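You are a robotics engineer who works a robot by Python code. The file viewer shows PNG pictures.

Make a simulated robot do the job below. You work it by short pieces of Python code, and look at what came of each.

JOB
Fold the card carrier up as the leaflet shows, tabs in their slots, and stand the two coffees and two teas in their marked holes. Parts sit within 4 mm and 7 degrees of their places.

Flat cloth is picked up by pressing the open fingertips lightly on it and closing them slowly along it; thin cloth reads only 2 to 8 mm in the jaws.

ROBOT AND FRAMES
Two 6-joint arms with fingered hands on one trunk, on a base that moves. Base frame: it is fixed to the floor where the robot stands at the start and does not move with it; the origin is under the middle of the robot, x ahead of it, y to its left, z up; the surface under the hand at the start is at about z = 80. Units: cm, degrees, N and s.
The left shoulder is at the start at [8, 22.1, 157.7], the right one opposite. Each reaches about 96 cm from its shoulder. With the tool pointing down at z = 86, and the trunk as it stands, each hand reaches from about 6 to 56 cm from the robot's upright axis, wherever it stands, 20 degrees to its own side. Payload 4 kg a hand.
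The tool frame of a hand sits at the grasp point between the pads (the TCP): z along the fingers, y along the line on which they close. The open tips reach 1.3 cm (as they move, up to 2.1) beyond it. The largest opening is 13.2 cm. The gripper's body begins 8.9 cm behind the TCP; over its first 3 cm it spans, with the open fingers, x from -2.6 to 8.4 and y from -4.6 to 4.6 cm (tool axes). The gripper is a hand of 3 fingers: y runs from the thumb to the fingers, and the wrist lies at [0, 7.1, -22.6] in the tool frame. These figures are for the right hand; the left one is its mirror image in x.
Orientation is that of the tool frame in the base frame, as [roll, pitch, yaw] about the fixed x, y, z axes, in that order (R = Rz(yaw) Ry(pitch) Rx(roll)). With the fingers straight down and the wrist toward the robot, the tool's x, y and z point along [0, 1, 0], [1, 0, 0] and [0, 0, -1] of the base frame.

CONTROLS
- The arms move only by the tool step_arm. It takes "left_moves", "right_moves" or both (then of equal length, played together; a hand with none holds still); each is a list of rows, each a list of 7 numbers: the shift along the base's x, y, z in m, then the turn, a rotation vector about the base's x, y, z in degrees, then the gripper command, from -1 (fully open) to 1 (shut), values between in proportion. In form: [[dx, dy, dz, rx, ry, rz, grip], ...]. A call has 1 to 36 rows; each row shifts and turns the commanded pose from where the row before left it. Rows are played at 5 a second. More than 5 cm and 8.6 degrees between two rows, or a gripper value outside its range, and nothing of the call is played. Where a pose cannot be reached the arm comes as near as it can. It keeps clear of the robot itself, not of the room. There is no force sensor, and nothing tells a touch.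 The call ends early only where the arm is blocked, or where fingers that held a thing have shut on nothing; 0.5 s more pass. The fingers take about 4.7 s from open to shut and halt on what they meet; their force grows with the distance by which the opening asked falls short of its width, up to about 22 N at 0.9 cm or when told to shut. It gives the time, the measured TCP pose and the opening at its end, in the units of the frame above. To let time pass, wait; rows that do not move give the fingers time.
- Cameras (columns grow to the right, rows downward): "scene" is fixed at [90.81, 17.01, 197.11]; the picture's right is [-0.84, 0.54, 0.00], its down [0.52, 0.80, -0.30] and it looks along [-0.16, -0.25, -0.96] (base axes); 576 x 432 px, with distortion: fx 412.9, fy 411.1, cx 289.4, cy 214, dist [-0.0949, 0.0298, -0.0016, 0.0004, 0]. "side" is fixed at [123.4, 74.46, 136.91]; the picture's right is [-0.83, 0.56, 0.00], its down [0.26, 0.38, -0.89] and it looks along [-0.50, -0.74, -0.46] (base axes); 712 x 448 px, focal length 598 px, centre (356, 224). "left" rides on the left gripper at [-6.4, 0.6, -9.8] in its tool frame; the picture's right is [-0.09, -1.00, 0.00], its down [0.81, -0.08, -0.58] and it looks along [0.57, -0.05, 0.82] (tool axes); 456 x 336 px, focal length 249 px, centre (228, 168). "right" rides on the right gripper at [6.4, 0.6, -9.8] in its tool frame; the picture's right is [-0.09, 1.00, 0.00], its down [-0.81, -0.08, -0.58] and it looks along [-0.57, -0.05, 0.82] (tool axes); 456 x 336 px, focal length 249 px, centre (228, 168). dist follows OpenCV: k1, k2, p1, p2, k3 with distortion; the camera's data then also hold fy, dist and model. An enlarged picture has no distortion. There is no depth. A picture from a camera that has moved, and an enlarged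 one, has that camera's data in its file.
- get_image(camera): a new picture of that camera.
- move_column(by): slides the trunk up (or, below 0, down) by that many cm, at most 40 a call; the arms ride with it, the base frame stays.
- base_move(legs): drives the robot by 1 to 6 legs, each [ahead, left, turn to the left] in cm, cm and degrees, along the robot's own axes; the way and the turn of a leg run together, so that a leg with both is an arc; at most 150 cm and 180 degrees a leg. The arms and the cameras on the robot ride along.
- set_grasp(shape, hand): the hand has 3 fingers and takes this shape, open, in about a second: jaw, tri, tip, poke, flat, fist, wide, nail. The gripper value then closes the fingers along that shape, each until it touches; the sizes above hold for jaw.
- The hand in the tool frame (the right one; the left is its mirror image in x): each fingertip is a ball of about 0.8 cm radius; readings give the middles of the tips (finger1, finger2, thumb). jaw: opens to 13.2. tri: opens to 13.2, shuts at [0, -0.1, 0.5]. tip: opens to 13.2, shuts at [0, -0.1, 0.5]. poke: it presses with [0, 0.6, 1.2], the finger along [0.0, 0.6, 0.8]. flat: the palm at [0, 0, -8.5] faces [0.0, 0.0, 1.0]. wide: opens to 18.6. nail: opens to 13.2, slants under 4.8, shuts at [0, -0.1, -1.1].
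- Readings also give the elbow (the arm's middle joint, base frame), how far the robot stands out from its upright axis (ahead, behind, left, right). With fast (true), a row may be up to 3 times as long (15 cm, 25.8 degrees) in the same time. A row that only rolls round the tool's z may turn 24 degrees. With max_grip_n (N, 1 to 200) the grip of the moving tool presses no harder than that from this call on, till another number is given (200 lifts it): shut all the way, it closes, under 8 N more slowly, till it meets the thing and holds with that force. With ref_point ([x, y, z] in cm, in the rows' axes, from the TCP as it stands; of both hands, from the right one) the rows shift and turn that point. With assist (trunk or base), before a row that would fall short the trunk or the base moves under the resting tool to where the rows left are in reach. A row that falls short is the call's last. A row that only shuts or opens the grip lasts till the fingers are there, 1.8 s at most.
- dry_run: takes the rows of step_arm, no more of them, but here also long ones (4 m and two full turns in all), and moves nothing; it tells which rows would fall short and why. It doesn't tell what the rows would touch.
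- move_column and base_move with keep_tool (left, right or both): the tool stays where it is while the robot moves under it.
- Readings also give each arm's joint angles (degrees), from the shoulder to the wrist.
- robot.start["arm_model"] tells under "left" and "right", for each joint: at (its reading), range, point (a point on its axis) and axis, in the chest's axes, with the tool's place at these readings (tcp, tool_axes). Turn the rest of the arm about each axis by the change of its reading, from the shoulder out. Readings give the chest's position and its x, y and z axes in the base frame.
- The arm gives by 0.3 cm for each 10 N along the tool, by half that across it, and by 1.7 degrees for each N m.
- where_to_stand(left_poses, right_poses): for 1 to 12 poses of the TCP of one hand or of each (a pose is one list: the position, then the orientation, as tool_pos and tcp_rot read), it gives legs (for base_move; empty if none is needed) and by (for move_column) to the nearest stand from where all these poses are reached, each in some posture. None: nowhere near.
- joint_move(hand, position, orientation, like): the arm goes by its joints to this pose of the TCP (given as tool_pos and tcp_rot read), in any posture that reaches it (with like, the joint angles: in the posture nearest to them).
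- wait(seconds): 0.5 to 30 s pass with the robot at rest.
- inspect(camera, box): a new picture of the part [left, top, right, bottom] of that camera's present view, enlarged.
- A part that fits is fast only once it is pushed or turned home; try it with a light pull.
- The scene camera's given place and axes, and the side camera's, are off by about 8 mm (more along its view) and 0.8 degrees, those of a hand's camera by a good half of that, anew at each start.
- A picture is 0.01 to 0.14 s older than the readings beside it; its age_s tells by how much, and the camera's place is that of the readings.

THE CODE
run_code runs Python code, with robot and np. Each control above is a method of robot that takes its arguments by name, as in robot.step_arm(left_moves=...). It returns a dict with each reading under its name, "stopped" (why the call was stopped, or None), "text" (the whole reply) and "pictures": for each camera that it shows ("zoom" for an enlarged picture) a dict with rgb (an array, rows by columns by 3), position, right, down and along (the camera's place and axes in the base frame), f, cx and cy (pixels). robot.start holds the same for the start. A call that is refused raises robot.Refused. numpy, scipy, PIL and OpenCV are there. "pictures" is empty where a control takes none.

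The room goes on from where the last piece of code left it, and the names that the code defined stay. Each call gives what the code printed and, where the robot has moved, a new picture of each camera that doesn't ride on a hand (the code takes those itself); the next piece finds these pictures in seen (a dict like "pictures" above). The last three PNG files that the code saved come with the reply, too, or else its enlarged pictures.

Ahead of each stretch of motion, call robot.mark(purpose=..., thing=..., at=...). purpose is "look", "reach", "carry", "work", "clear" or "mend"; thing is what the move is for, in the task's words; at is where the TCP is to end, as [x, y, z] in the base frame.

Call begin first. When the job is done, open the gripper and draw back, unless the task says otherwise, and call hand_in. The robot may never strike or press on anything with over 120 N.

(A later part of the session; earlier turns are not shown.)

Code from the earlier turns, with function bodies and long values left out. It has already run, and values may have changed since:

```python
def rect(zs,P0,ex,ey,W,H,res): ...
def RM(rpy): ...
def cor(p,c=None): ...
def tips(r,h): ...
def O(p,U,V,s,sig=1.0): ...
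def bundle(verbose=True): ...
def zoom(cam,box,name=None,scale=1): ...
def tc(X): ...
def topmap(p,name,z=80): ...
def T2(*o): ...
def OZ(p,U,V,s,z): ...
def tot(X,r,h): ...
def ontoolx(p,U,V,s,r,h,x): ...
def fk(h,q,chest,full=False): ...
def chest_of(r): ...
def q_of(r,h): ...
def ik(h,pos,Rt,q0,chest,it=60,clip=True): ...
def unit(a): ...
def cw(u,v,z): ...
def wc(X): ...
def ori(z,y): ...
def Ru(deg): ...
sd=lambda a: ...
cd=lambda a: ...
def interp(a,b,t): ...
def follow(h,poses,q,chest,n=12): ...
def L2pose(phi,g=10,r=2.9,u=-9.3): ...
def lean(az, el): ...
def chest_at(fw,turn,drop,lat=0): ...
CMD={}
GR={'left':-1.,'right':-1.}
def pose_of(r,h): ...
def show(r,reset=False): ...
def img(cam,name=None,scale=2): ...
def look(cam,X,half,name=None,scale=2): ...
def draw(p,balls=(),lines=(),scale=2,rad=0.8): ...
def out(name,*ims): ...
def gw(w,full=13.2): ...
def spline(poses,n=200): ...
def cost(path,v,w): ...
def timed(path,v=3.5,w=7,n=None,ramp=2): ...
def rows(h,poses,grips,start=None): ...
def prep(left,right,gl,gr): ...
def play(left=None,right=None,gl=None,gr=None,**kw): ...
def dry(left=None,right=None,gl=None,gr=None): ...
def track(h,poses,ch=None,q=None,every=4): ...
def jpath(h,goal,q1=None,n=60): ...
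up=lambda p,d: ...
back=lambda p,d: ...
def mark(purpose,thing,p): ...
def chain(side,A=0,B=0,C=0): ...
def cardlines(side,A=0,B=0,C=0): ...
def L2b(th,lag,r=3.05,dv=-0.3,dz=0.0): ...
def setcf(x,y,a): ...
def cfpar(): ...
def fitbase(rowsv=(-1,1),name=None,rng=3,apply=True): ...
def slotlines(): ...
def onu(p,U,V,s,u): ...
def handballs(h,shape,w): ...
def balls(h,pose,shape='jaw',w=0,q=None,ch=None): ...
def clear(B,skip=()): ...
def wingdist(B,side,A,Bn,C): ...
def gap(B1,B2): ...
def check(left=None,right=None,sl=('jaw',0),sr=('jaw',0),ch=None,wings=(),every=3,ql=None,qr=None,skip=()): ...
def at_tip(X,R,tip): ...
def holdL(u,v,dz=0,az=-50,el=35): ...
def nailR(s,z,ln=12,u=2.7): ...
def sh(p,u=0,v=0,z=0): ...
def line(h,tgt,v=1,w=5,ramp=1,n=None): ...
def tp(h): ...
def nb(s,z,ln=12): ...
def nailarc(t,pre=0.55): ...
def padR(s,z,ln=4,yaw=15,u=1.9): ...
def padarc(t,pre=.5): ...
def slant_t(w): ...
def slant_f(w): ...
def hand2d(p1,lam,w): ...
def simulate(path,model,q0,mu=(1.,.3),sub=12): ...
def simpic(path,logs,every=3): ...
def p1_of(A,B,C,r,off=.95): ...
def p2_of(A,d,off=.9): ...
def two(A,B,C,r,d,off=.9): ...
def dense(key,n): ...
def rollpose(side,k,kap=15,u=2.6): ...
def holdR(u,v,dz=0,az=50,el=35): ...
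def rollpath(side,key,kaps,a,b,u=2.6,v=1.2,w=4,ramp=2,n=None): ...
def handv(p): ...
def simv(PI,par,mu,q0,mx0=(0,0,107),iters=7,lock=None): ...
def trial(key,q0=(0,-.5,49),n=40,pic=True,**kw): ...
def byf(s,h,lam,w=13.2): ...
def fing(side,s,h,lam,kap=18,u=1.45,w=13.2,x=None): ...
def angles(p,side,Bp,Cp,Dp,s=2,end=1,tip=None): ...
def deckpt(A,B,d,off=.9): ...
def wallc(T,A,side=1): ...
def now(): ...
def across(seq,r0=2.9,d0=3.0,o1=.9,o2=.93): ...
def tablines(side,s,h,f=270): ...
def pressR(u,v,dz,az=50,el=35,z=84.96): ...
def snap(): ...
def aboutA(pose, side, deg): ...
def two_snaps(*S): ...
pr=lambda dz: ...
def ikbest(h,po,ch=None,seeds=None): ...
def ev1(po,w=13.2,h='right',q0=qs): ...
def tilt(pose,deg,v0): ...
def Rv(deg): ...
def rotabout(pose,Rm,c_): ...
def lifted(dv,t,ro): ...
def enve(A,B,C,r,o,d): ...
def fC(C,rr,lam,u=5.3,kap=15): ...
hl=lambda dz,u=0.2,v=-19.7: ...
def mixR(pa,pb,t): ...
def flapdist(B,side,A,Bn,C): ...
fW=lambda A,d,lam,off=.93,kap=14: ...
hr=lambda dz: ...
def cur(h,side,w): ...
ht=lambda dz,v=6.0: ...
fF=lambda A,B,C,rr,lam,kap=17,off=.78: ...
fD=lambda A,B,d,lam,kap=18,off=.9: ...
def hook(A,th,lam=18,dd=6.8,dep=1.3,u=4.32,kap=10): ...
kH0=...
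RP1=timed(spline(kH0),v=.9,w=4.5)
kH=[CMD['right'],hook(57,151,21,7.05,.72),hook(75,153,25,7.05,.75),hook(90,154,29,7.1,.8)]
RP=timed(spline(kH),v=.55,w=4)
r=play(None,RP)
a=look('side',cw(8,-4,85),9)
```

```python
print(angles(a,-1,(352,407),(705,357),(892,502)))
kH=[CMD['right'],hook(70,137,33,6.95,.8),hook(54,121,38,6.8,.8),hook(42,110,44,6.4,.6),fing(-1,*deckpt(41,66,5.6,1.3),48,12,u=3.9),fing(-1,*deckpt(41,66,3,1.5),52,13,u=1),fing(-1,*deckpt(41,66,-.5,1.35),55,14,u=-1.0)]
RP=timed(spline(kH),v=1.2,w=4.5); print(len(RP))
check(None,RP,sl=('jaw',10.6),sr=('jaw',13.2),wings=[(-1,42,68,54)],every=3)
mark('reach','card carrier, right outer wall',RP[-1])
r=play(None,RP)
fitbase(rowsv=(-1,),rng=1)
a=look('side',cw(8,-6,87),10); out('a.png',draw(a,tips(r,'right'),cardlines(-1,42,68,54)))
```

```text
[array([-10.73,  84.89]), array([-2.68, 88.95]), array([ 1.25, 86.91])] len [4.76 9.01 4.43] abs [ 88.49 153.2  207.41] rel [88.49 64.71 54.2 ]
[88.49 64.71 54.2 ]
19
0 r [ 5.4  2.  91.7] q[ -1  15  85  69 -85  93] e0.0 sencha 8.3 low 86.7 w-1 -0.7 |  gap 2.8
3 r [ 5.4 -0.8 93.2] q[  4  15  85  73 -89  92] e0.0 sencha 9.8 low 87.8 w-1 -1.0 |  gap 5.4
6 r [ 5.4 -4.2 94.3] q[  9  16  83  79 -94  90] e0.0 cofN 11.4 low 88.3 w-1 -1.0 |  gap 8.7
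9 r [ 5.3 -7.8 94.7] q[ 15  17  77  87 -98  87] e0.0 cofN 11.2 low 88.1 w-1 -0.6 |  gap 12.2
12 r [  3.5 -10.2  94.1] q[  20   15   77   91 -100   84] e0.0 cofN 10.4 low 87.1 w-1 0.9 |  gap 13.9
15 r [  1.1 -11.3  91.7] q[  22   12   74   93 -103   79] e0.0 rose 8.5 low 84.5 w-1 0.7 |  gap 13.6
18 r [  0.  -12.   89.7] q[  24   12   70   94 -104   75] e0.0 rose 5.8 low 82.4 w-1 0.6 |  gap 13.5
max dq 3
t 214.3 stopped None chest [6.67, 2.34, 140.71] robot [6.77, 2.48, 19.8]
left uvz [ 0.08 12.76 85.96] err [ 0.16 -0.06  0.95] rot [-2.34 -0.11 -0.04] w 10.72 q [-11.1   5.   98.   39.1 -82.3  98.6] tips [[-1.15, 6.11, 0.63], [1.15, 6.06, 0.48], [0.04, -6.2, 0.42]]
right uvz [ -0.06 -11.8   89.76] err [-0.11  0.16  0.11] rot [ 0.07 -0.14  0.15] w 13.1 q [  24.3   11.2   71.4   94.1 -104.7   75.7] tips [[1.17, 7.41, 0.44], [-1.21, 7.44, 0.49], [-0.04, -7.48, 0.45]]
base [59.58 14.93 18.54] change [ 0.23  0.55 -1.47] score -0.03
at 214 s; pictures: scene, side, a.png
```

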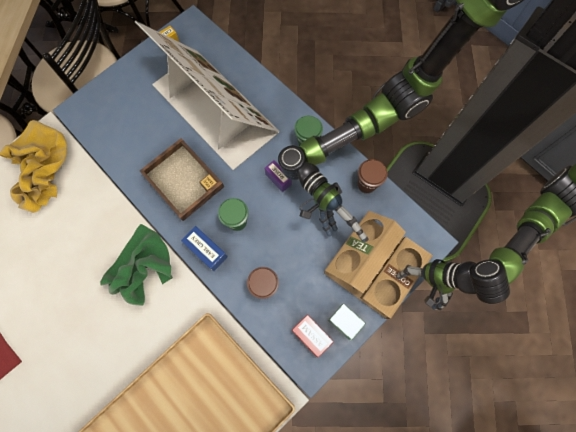

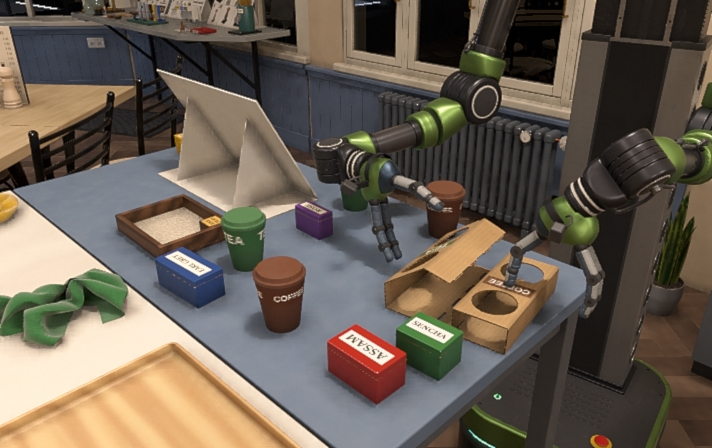

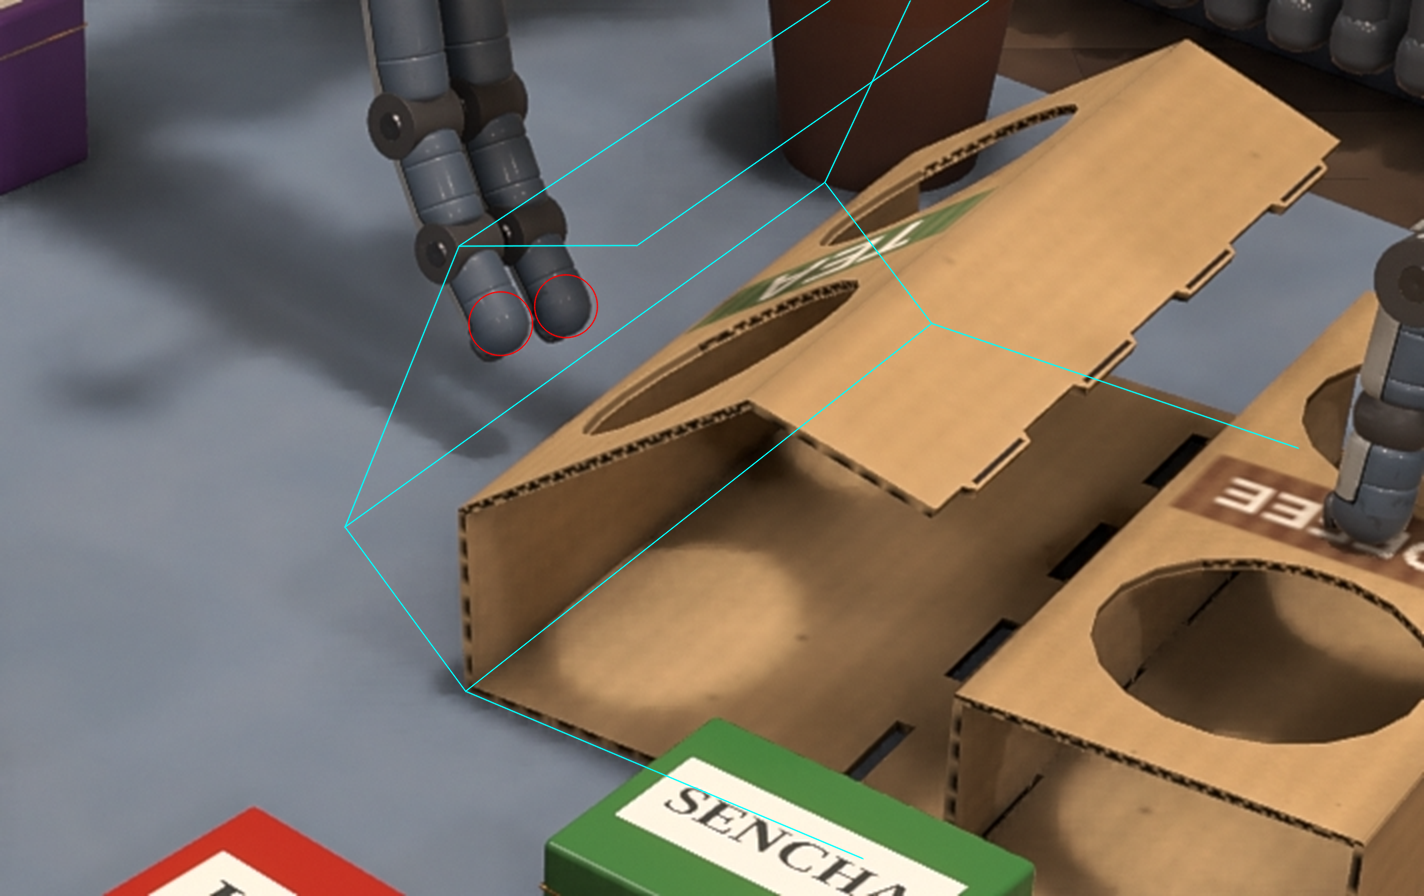

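```python
setcf(59.35,14.39,20.01)
a=look('side',cw(9,-1,84),9); out('a.png',draw(a,(),cardlines(-1,89,58,54)[1:2]+cardlines(1,90,90,90)[1:2]+slotlines()))
def holelines(z=84.96,sides=(1,-1),R=3.65): return [[cw(u+R*cd(t),s*6.1+R*sd(t),z) for t in range(0,361,10)] for u in (-5.5,5.5) for s in sides]
b=look('scene',cw(0,0,85),14); out('b.png',draw(b,(),holelines(sides=(1,))+cardlines(-1,89,58,54)[2:]+cardlines(1,90,90,90)[3:5]))
c=img('right'); out('c.png',draw(c,(),cardlines(-1,89,58,54)))
```

```text
at 214 s; pictures: a.png, b.png, c.png
```

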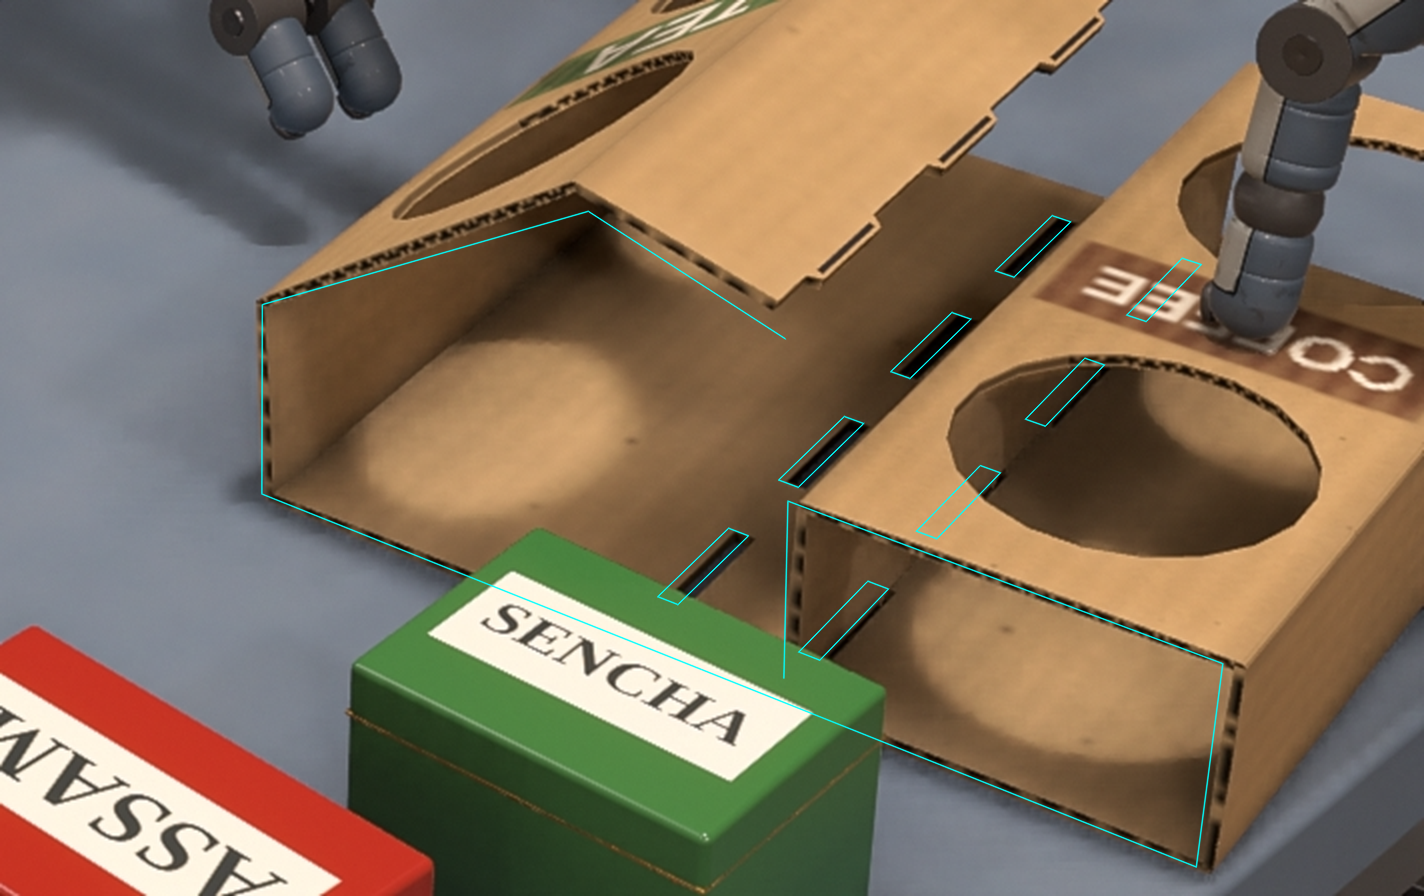

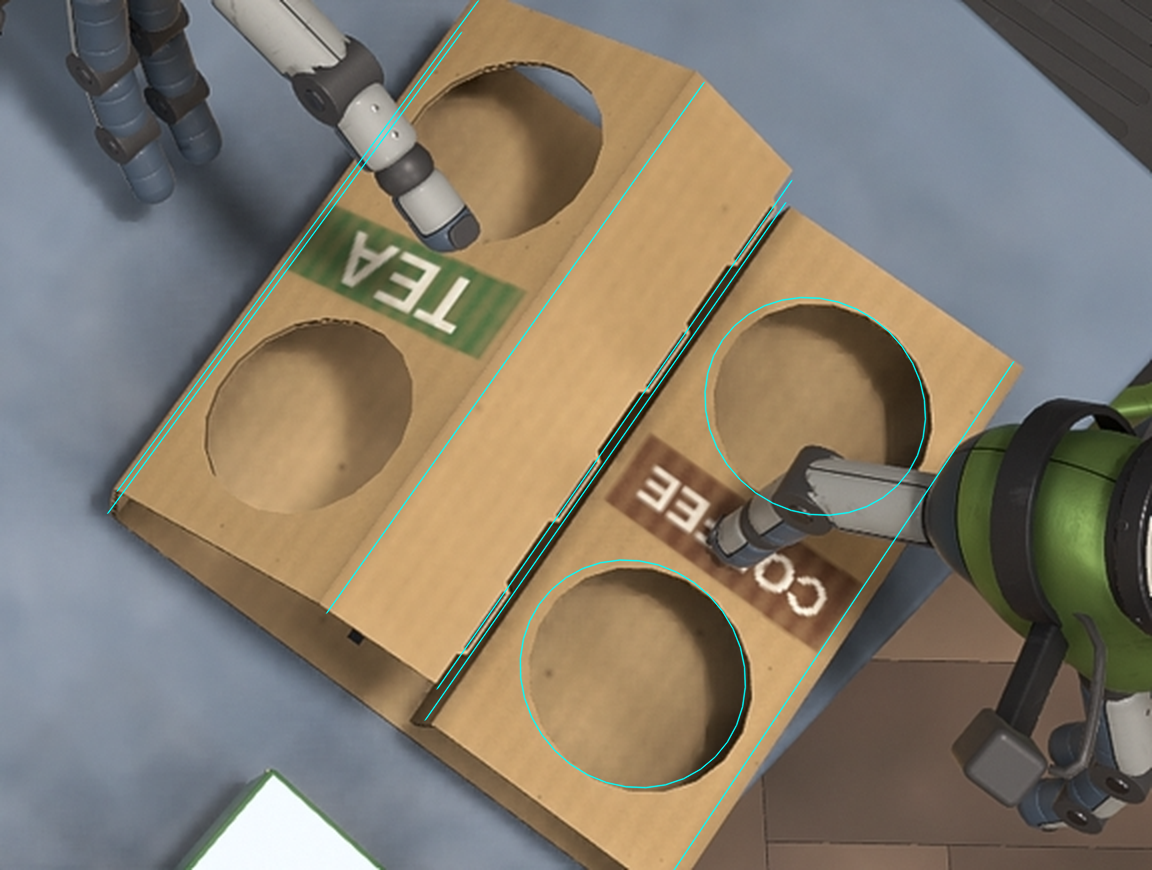

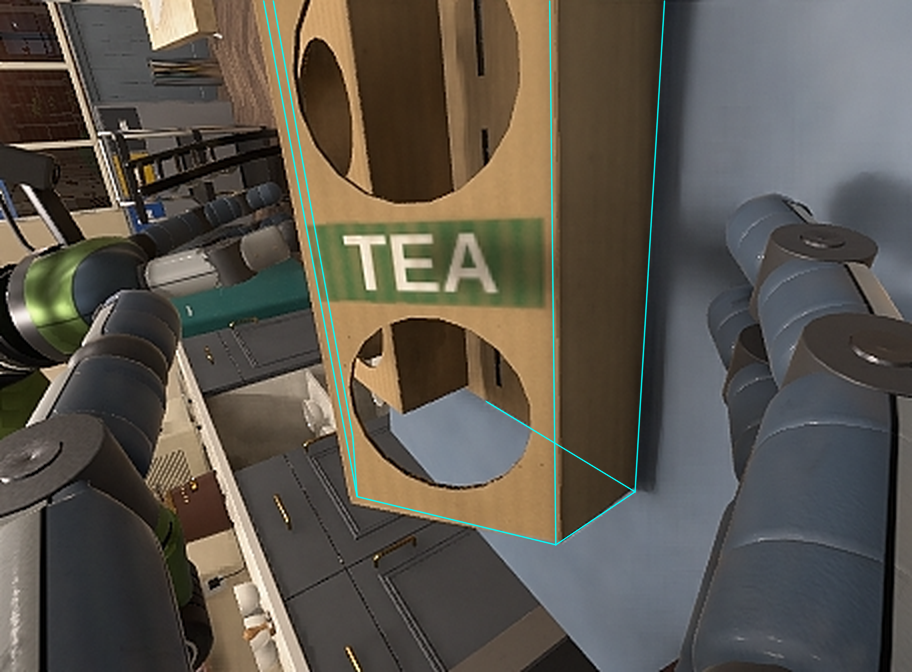

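```python
o_=cw(0.03,.15,0); setcf(o_[0],o_[1],20.05)
print(angles(a,-1,(263,302),(578,187),(773,306)))
seq4=[(88,55.5,54.5),(88.5,68,63),(89,74,75),(89.5,78.5,88),(89.5,81,91)]
K4,info=across(seq4,3.0,3.2); print(np.c_[K4,info]); print([chain(1,*s)[-1].round(2) for s in seq4])
ch=chest_of(r)
k0=K4[0].copy(); k0[:2]+=.55*np.array([-cd(k0[2]),sd(k0[2])]); k0[3]+=.6
tg=rollpose(-1,k0,12,0)
RP1=timed(spline([CMD['right'],fing(-1,13.2,3.3,44,13,u=-1.1),tg]),v=.9,w=4.5); n1=len(RP1)
KK=np.vstack([k0,K4]); RP2,G2=rollpath(-1,KK,[12]*6,0,5,u=0,v=.6,w=3); print(n1,len(RP2))
W=[13.2]*n1+[(1-g)*6.6 for g in G2]
check(None,RP1+RP2,sl=('jaw',10.6),sr=('jaw',W),wings=[(1,90,90,90),(-1,87,55.5,54.5)],every=2)
fin=rollpose(-1,[.7,1.9,-9,9.3],12,0); check(None,[fin],sl=('jaw',10.6),sr=('jaw',9.3),wings=[(1,90,90,90)])
for lam in (-9,-5,0,4):
    for w_ in (9.3,10,10.6):
        B=balls('right',rollpose(-1,[.7-(w_-9.3)/2,1.9,lam,w_],12,0),'jaw',w_); print(lam,w_,wingdist(B,1,90,90,90).min().round(2),wingdist(B[26:],-1,90,90,90).min().round(2),end=' | ')
    print()
```

```text
[array([-10.78,  84.91]), array([-3.52, 90.2 ]), array([ 0.62, 88.75])] len [4.78 8.99 4.38] abs [ 87.79 143.96 199.25] rel [87.79 56.17 55.29]
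[87.79 56.17 55.29]
[[ 0.4   9.98 31.22 11.45  3.    3.2 ]
 [-0.33  7.14 17.57 10.84  2.89  3.38]
 [-0.14  5.48  9.74 10.2   2.74  3.49]
 [ 0.34  4.29  3.76  9.54  2.57  3.56]
 [ 0.5   3.81  1.15  9.36  2.53  3.6 ]]
[array([-1.04,  8.57]), array([-1.23,  5.23]), array([-0.47,  3.26]), array([0.68, 1.91]), array([1.05, 1.44])]
10 14
0 r [  0.  -11.8  89.6] q[  24   12   71   93 -104   76] e0.0 rose 6.1 low 82.4 w1 12.8 w-1 3.8 |  gap 13.1
2 r [ -0.  -10.4  89.5] q[  21   10   75   90 -101   77] e0.0 rose 7.6 low 82.6 w1 11.4 w-1 2.8 |  gap 11.3
4 r [-0.  -8.7 89.2] q[ 18   8  80  86 -98  79] e0.0 cofN 7.7 low 82.6 w1 9.6 w-1 1.7 |  gap 8.9
6 r [-0.1 -7.1 88.5] q[ 14   7  85  79 -95  81] e0.0 cofN 8.0 low 82.5 w1 7.4 w-1 0.8 |  gap 6.4
8 r [-0.1 -6.2 87.4] q[ 11   6  87  73 -93  82] e0.0 cofN 8.2 low 82.0 w1 5.4 w-1 0.4 |  gap 4.6
10 r [-0.1 -6.2 87.1] q[ 11   6  87  72 -93  82] e0.0 cofN 8.2 low 82.2 w1 4.8 w-1 -0.1 |  gap 5.0
12 r [-0.1 -6.2 86.8] q[ 10   6  88  71 -92  82] e0.0 cofN 8.3 low 82.2 w1 4.3 w-1 -0.5 |  gap 5.1
14 r [-0.1 -6.  86.3] q[  8   6  90  65 -91  84] e0.0 cofN 8.8 low 82.2 w1 3.0 w-1 -0.9 |  gap 4.7
16 r [-0.1 -5.8 85.8] q[  5   5  92  59 -89  86] e0.0 cofN 9.4 low 82.3 w1 1.9 w-1 -1.0 |  gap 4.5
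18 r [-0.1 -5.8 85.2] q[  2   5  93  53 -88  88] e0.0 cofN 9.7 low 82.4 w1 0.9 w-1 -1.0 |  gap 4.5
20 r [-0.1 -5.9 84.7] q[  0   5  94  47 -87  89] e0.0 cofN 9.9 low 82.5 w1 0.7 w-1 -1.0 |  gap 4.8
22 r [-0.1 -6.1 84.3] q[ -3   5  95  42 -87  91] e0.0 cofN 10.0 low 82.6 w1 1.0 w-1 -1.2 |  gap 4.7
23 r [-0.1 -6.1 84.2] q[ -3   5  95  41 -87  91] e0.0 cofN 10.1 low 82.6 w1 1.0 w-1 -1.1 |  gap 4.7
max dq 3
0 r [-0.1 -6.1 83.3] q[ -8   6  94  29 -86  94] e0.0 cofN 10.3 low 81.2 w1 0.4 |  gap 4.0
max dq 0
-9 9.3 0.42 0.26 | -9 10 0.29 0.52 | -9 10.6 0.18 0.74 | 
-5 9.3 0.63 0.17 | -5 10 0.5 0.43 | -5 10.6 0.39 0.55 | 
0 9.3 0.89 0.04 | 0 10 0.76 0.18 | 0 10.6 0.64 0.29 | 
4 9.3 1.1 -0.16 | 4 10 0.95 -0.03 | 4 10.6 0.67 0.08 |
at 214 s; pictures: none, as the robot has not moved
```

```python
import time
print(len(RP1), len(RP2), G2)
print(seq4); print(np.round(K4,2))
a=img('side','s0.png',2); b=img('scene','s1.png',2)
```

```text
10 14 [-0.8037157540397999, -0.7605316232380535, -0.7122088391808841, -0.6945357213684509, -0.6799200891992361, -0.665271929435908, -0.6476016458654779, -0.6197300248890862, -0.5851968309387996, -0.5453570599591935, -0.49795200894362845, -0.44907005182309656, -0.42683262804006383, -0.4187427178617966]
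[(88, 55.5, 54.5), (88.5, 68, 63), (89, 74, 75), (89.5, 78.5, 88), (89.5, 81, 91)]
[[ 0.4   9.98 31.22 11.45]
 [-0.33  7.14 17.57 10.84]
 [-0.14  5.48  9.74 10.2 ]
 [ 0.34  4.29  3.76  9.54]
 [ 0.5   3.81  1.15  9.36]]
at 214 s; pictures: s0.png, s1.png
```

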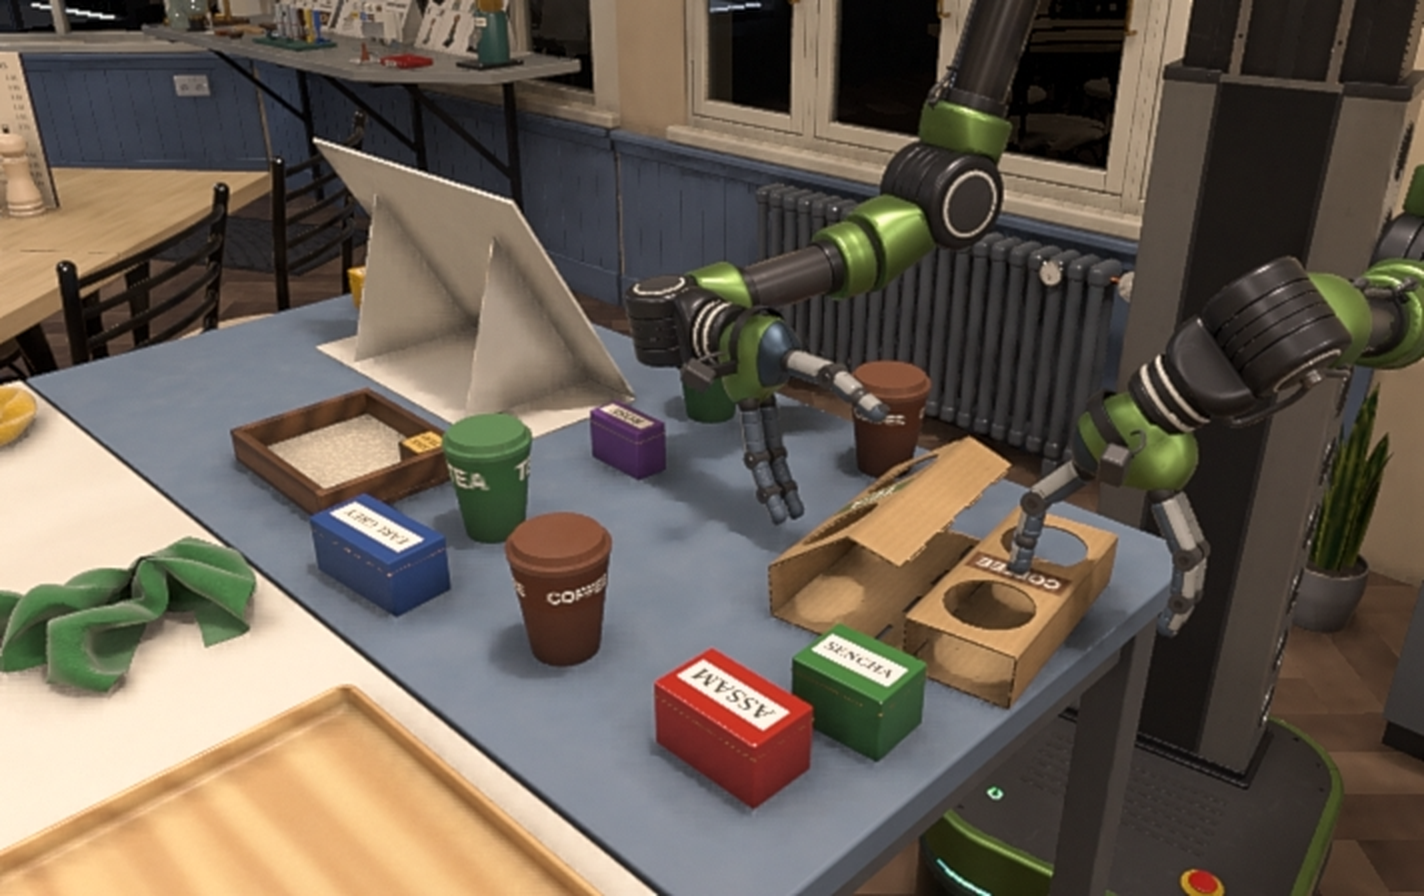

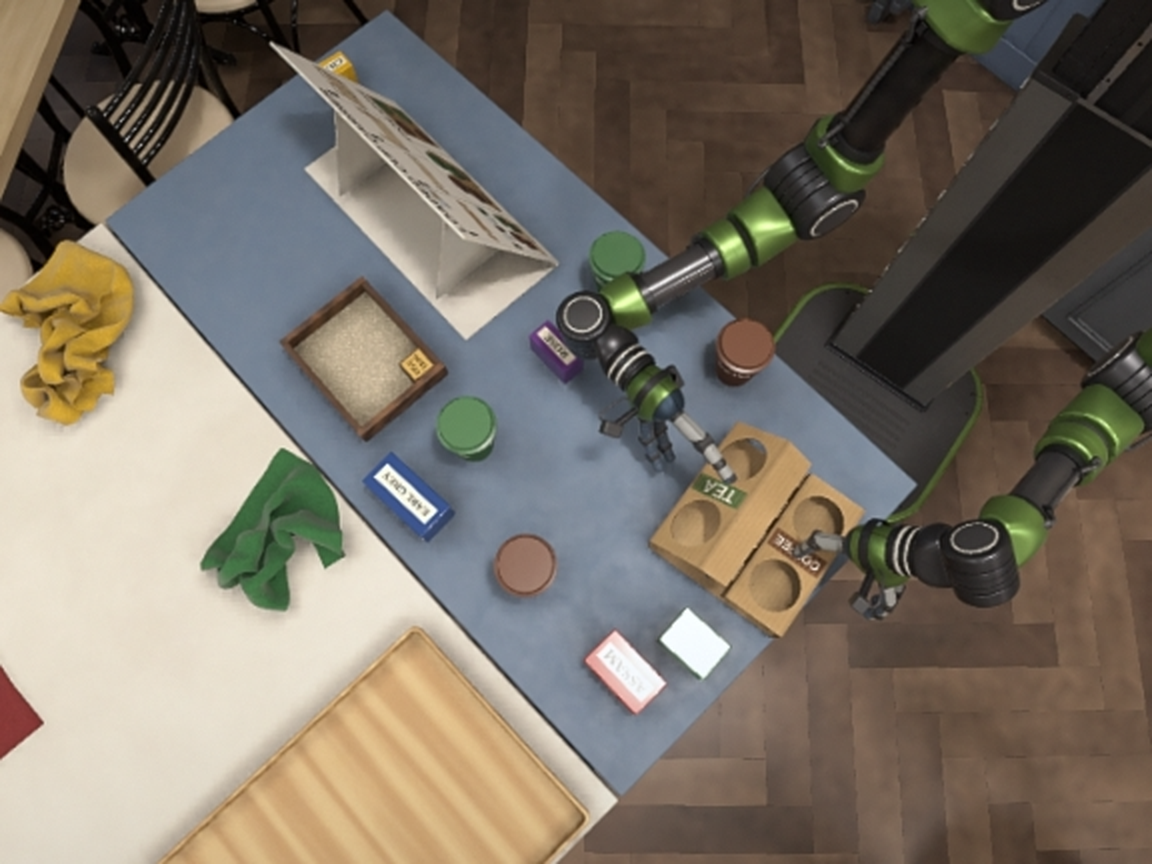

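```python
print(GR, [wc(p[0]).round(1) for p in RP1])
G1=list(np.r_[[-1]*6,np.linspace(-1,gw(12.05),4)])
W1=[(1-g)/2*13.2 for g in G1]
check(right=RP1,sl=('jaw',10.6),sr=('jaw',W1),wings=[(-1,87.8,56,55)],every=1)
for p,g in zip(RP2,G2):
    w=(1-g)/2*13.2
    th=wc(p[0]+p[1]@[0,-(w/2+.9),.38]); fi=wc(p[0]+p[1]@[0,(w/2+.8),.5])
    print(round(w,2),th.round(2),fi.round(2))
```

```text
{'left': -0.6060606060606062, 'right': -1} [array([  0. , -11.8,  89.6]), array([ -0. , -11.2,  89.6]), array([ -0. , -10.4,  89.5]), array([-0. , -9.5, 89.4]), array([-0. , -8.7, 89.2]), array([-0.1, -7.9, 88.9]), array([-0.1, -7.1, 88.5]), array([-0.1, -6.5, 87.9]), array([-0.1, -6.2, 87.4]), array([-0.1, -6. , 87.1])]
0 r [  0.  -11.8  89.6] q[  24   12   71   93 -104   76] e0.0 rose 6.1 low 82.4 w-1 3.9 |  gap 13.1
1 r [ -0.  -11.2  89.6] q[  23   11   73   92 -103   76] e0.0 rose 6.7 low 82.5 w-1 3.5 |  gap 12.4
2 r [ -0.  -10.4  89.5] q[  21   10   75   90 -101   77] e0.0 rose 7.6 low 82.6 w-1 2.9 |  gap 11.3
3 r [-0.  -9.5 89.4] q[  20    9   78   88 -100   78] e0.0 cofN 7.7 low 82.6 w-1 2.3 |  gap 10.1
4 r [-0.  -8.7 89.2] q[ 18   8  80  86 -98  79] e0.0 cofN 7.7 low 82.6 w-1 1.7 |  gap 8.9
5 r [-0.1 -7.9 88.9] q[ 16   8  83  83 -97  80] e0.0 cofN 7.9 low 82.6 w-1 1.2 |  gap 7.7
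6 r [-0.1 -7.1 88.5] q[ 14   7  85  79 -95  81] e0.0 cofN 8.0 low 82.5 w-1 0.8 |  gap 6.4
7 r [-0.1 -6.5 87.9] q[ 12   7  86  76 -94  82] e0.0 cofN 8.1 low 82.3 w-1 0.4 |  gap 5.4
8 r [-0.1 -6.2 87.4] q[ 11   6  87  73 -93  82] e0.0 cofN 8.2 low 82.2 w-1 0.1 |  gap 4.9
9 r [-0.1 -6.  87.1] q[ 11   6  87  72 -92  82] e0.0 cofN 8.2 low 82.2 w-1 -0.1 |  gap 4.8
max dq 3
11.9 [-0.   -0.14 90.38] [  0.02 -11.72  83.22]
11.62 [ 0.   -0.37 90.24] [  0.02 -11.7   83.24]
11.3 [-0.   -0.29 89.71] [  0.02 -11.53  83.18]
11.18 [ 0.   -0.1  89.12] [  0.02 -11.55  83.21]
11.09 [ 0.    0.07 88.55] [  0.02 -11.57  83.25]
10.99 [ 0.    0.22 87.99] [  0.02 -11.58  83.31]
10.87 [ 0.    0.33 87.41] [  0.02 -11.58  83.36]
10.69 [ 0.    0.32 86.81] [  0.02 -11.6   83.41]
10.46 [ 0.    0.25 86.2 ] [  0.02 -11.6   83.45]
10.2 [-0.    0.14 85.61] [  0.02 -11.57  83.48]
9.89 [ 0.   -0.06 85.03] [  0.02 -11.55  83.53]
9.56 [ 0.   -0.32 84.47] [  0.02 -11.55  83.56]
9.42 [ 0.   -0.45 84.11] [  0.02 -11.56  83.58]
9.36 [ 0.   -0.5  83.94] [  0.02 -11.56  83.6 ]
at 214 s; pictures: none, as the robot has not moved
```

```python
mark('reach','right side of the card carrier',RP1[-1])
r=play(right=RP1,gr=G1)
time.sleep(.6)
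a=look('side',cw(4,-3,85),13,None,2)
out('s0.png',draw(a,[],cardlines(-1,87.8,56,55),2))
print(tips(r,'right'))
```

```text
t 216.8 stopped None chest [6.67, 2.33, 140.71] robot [6.77, 2.47, 19.8]
left uvz [ 0.07 12.59 85.96] err [ 0.17 -0.08  0.95] rot [-2.34 -0.01 -0.03] w 10.7 q [-11.1   5.   97.9  39.1 -82.4  98.6] tips [[-1.15, 6.11, 0.63], [1.15, 6.06, 0.48], [0.04, -6.2, 0.42]]
right uvz [-0.07 -6.17 87.33] err [ 0.01 -0.13  0.21] rot [ 0.   -0.16  0.04] w 12.35 q [ 10.9   5.4  88.7  72.3 -92.6  82.5] tips [[1.25, 6.67, 0.59], [-1.26, 6.86, 0.63], [0.01, -6.47, 0.65]]
[[64.56  3.98 83.61]
 [62.22  3.26 83.02]
 [59.5  14.27 90.14]]
at 217 s; pictures: scene, side, s0.png
```

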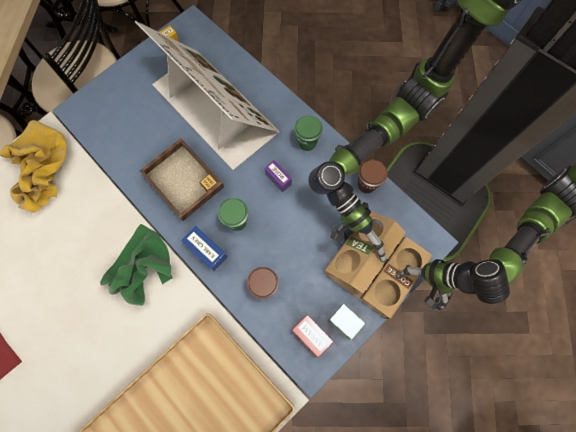

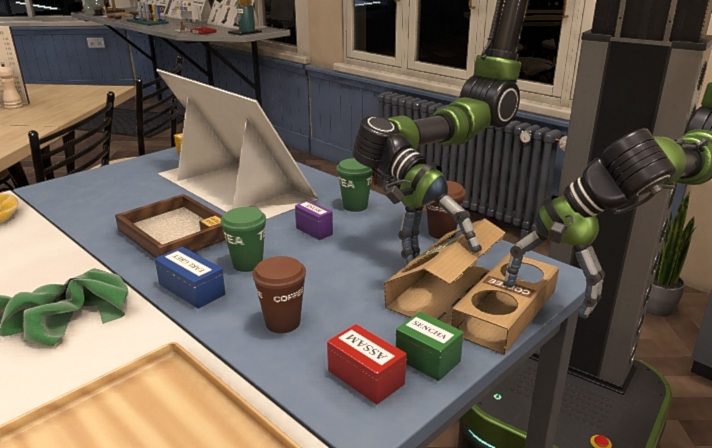

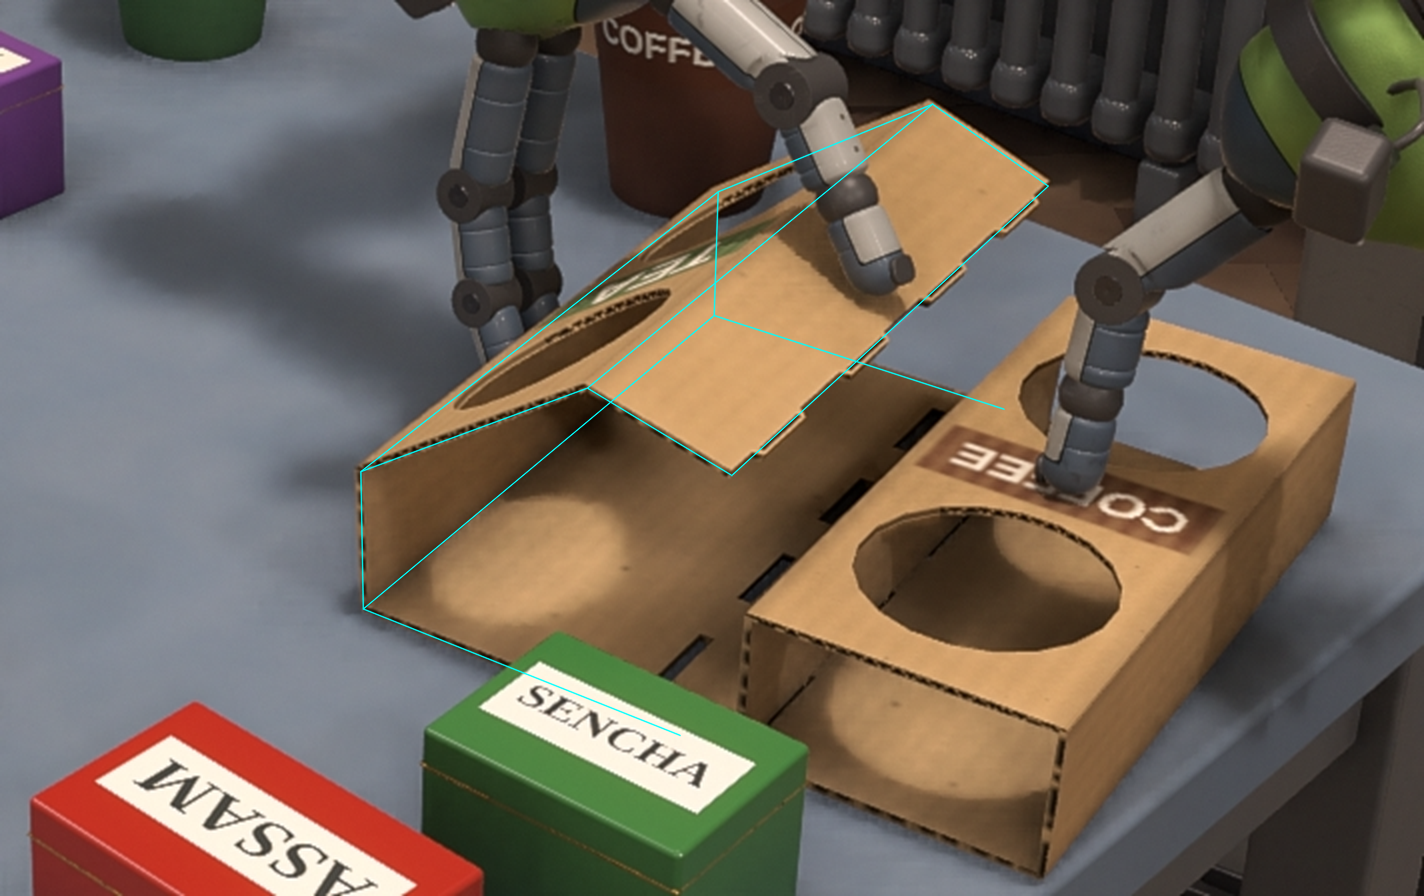

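```python
G2l=G2[2:]+[G2[-1]]*2
mark('work','right side of the card carrier',RP2[-1])
r=play(right=RP2[:8],gr=G2l[:6]+[G2[7]]*2)
time.sleep(.6)
a=look('side',cw(4,-3,85),13,None,2)
out('s0.png',draw(a,[],cardlines(-1,88.6,69.5,66),2))
print([wc(t).round(2) for t in tips(r,'right')])
```

```text
t 219.1 stopped None chest [6.66, 2.36, 140.71] robot [6.77, 2.47, 19.8]
left uvz [ 0.08 12.58 85.93] err [ 0.18 -0.09  0.92] rot [-2.34 -0.11 -0.04] w 10.63 q [-11.2   5.1  97.9  39.  -82.3  98.6] tips [[-1.15, 6.11, 0.63], [1.15, 6.06, 0.48], [0.04, -6.2, 0.42]]
right uvz [-0.14 -5.68 85.5 ] err [-0.06  0.12 -0.01] rot [-0.03  0.06  0.08] w 11.42 q [  3.9   4.6  93.9  55.9 -89.2  87. ] tips [[1.19, 6.23, 0.63], [-1.18, 6.3, 0.67], [0.06, -6.18, 0.6]]
[array([  1.16, -11.58,  83.49]), array([ -1.15, -11.51,  82.96]), array([ 0.03,  0.43, 86.58])]
at 219 s; pictures: scene, side, s0.png
```

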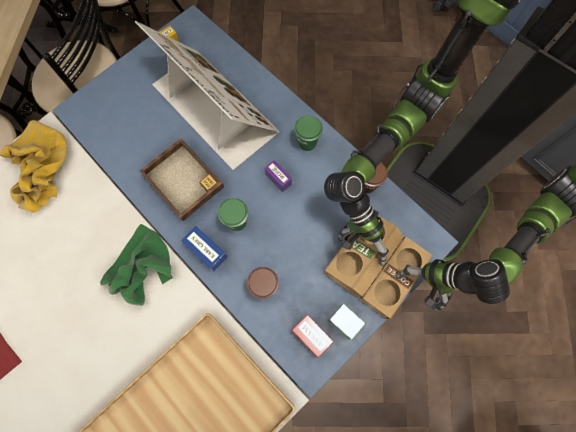

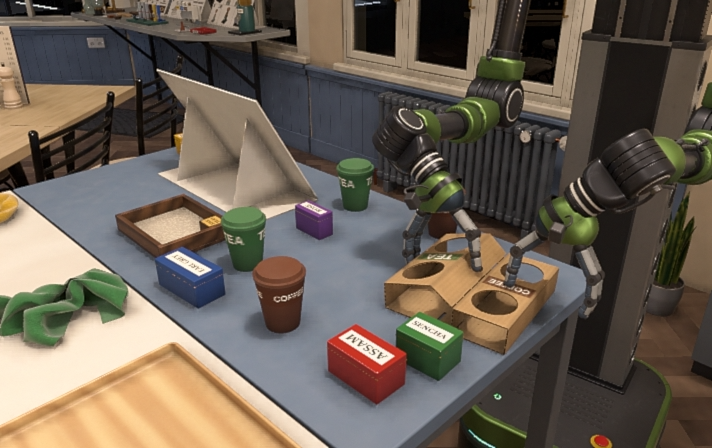

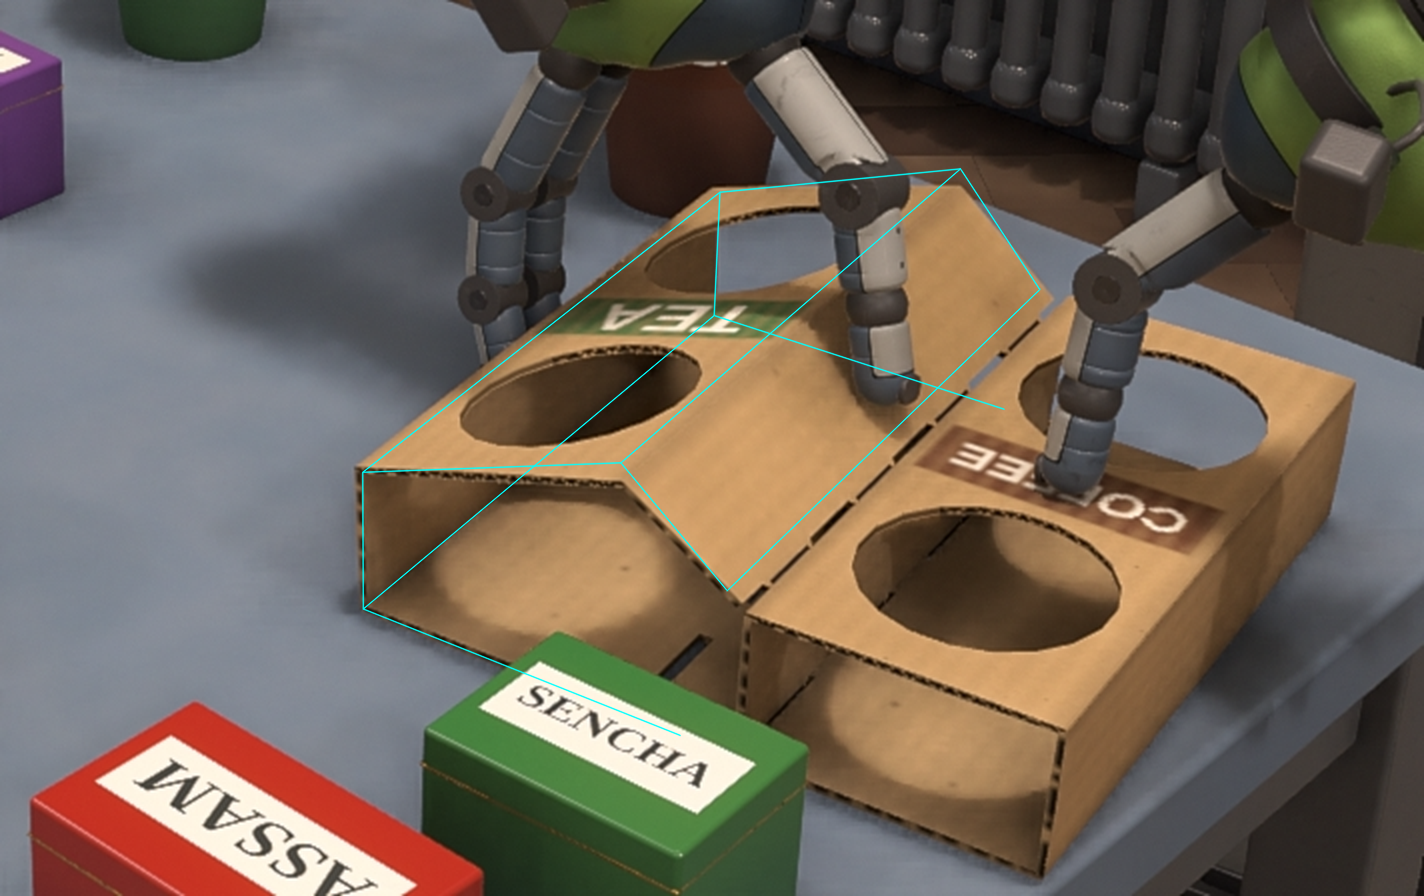

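```python
th=tips(r,'right')[2]
q=angles(a,-1,(358,467),(622,485),(737,604),tip=th)
print(); print(r['text'])
b=look('side',cw(8,0,85),5,'s1.png',2)
c=img('left','s2.png',3); d=img('right','s3.png',3)
```

```text
[array([-10.86,  84.93]), array([-2.27, 87.48]), array([ 1.2 , 84.73])] len [4.8  8.96 4.44] abs [ 86.85 163.42 218.39] rel [86.85 76.57 54.96]
r 2.68 off 0.98
  mu 0 B/C 2.93 A/C 1.76;  mu 0.1 B/C 3.20 A/C 2.17;  mu 0.2 B/C 3.48 A/C 2.58;  mu 0.3 B/C 3.75 A/C 2.98;  mu 0.4 B/C 4.03 A/C 3.39;  mu 0.5 B/C 4.30 A/C 3.79;
clock: 219.1
left_tool_pos: [55.09, 26.39, 85.93]
left_tcp_rot: [-177.6, 13.1, -159.5]
left_gripper_width: 10.63
left_shape: jaw
left_fingertips: [[-1.15, 6.11, 0.63], [1.15, 6.06, 0.48], [0.04, -6.2, 0.42]]
left_joint angles: [-11.2, 5.1, 0.0, 97.9, 39.0, -82.3, 98.6]
left_elbow: [13.83, 26.8, 103.51]
right_tool_pos: [61.14, 9.16, 85.5]
right_tcp_rot: [-164.3, -11.5, 16.9]
right_gripper_width: 11.42
right_shape: jaw
right_fingertips: [[1.19, 6.23, 0.63], [-1.18, 6.3, 0.67], [0.06, -6.18, 0.6]]
right_joint angles: [3.9, 4.6, 0.0, 93.9, 55.9, -89.2, 87.0]
right_elbow: [28.33, -14.07, 103.63]
right joints allow a turn about the tool's z of: [70.0, -40.0]
trunk travel left (down, up): [-66.0, 18.0]
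robot x, y, heading: [6.77, 2.47, 19.8]
stands out: [59.9, 29.0, 30.5, 30.5]
chest position: [6.66, 2.36, 140.71]
chest axes: [[0.9412, 0.3377, -0.0003], [-0.3377, 0.9412, -0.0001], [0.0003, 0.0002, 1.0]]
at 219 s; pictures: s1.png, s2.png, s3.png
```

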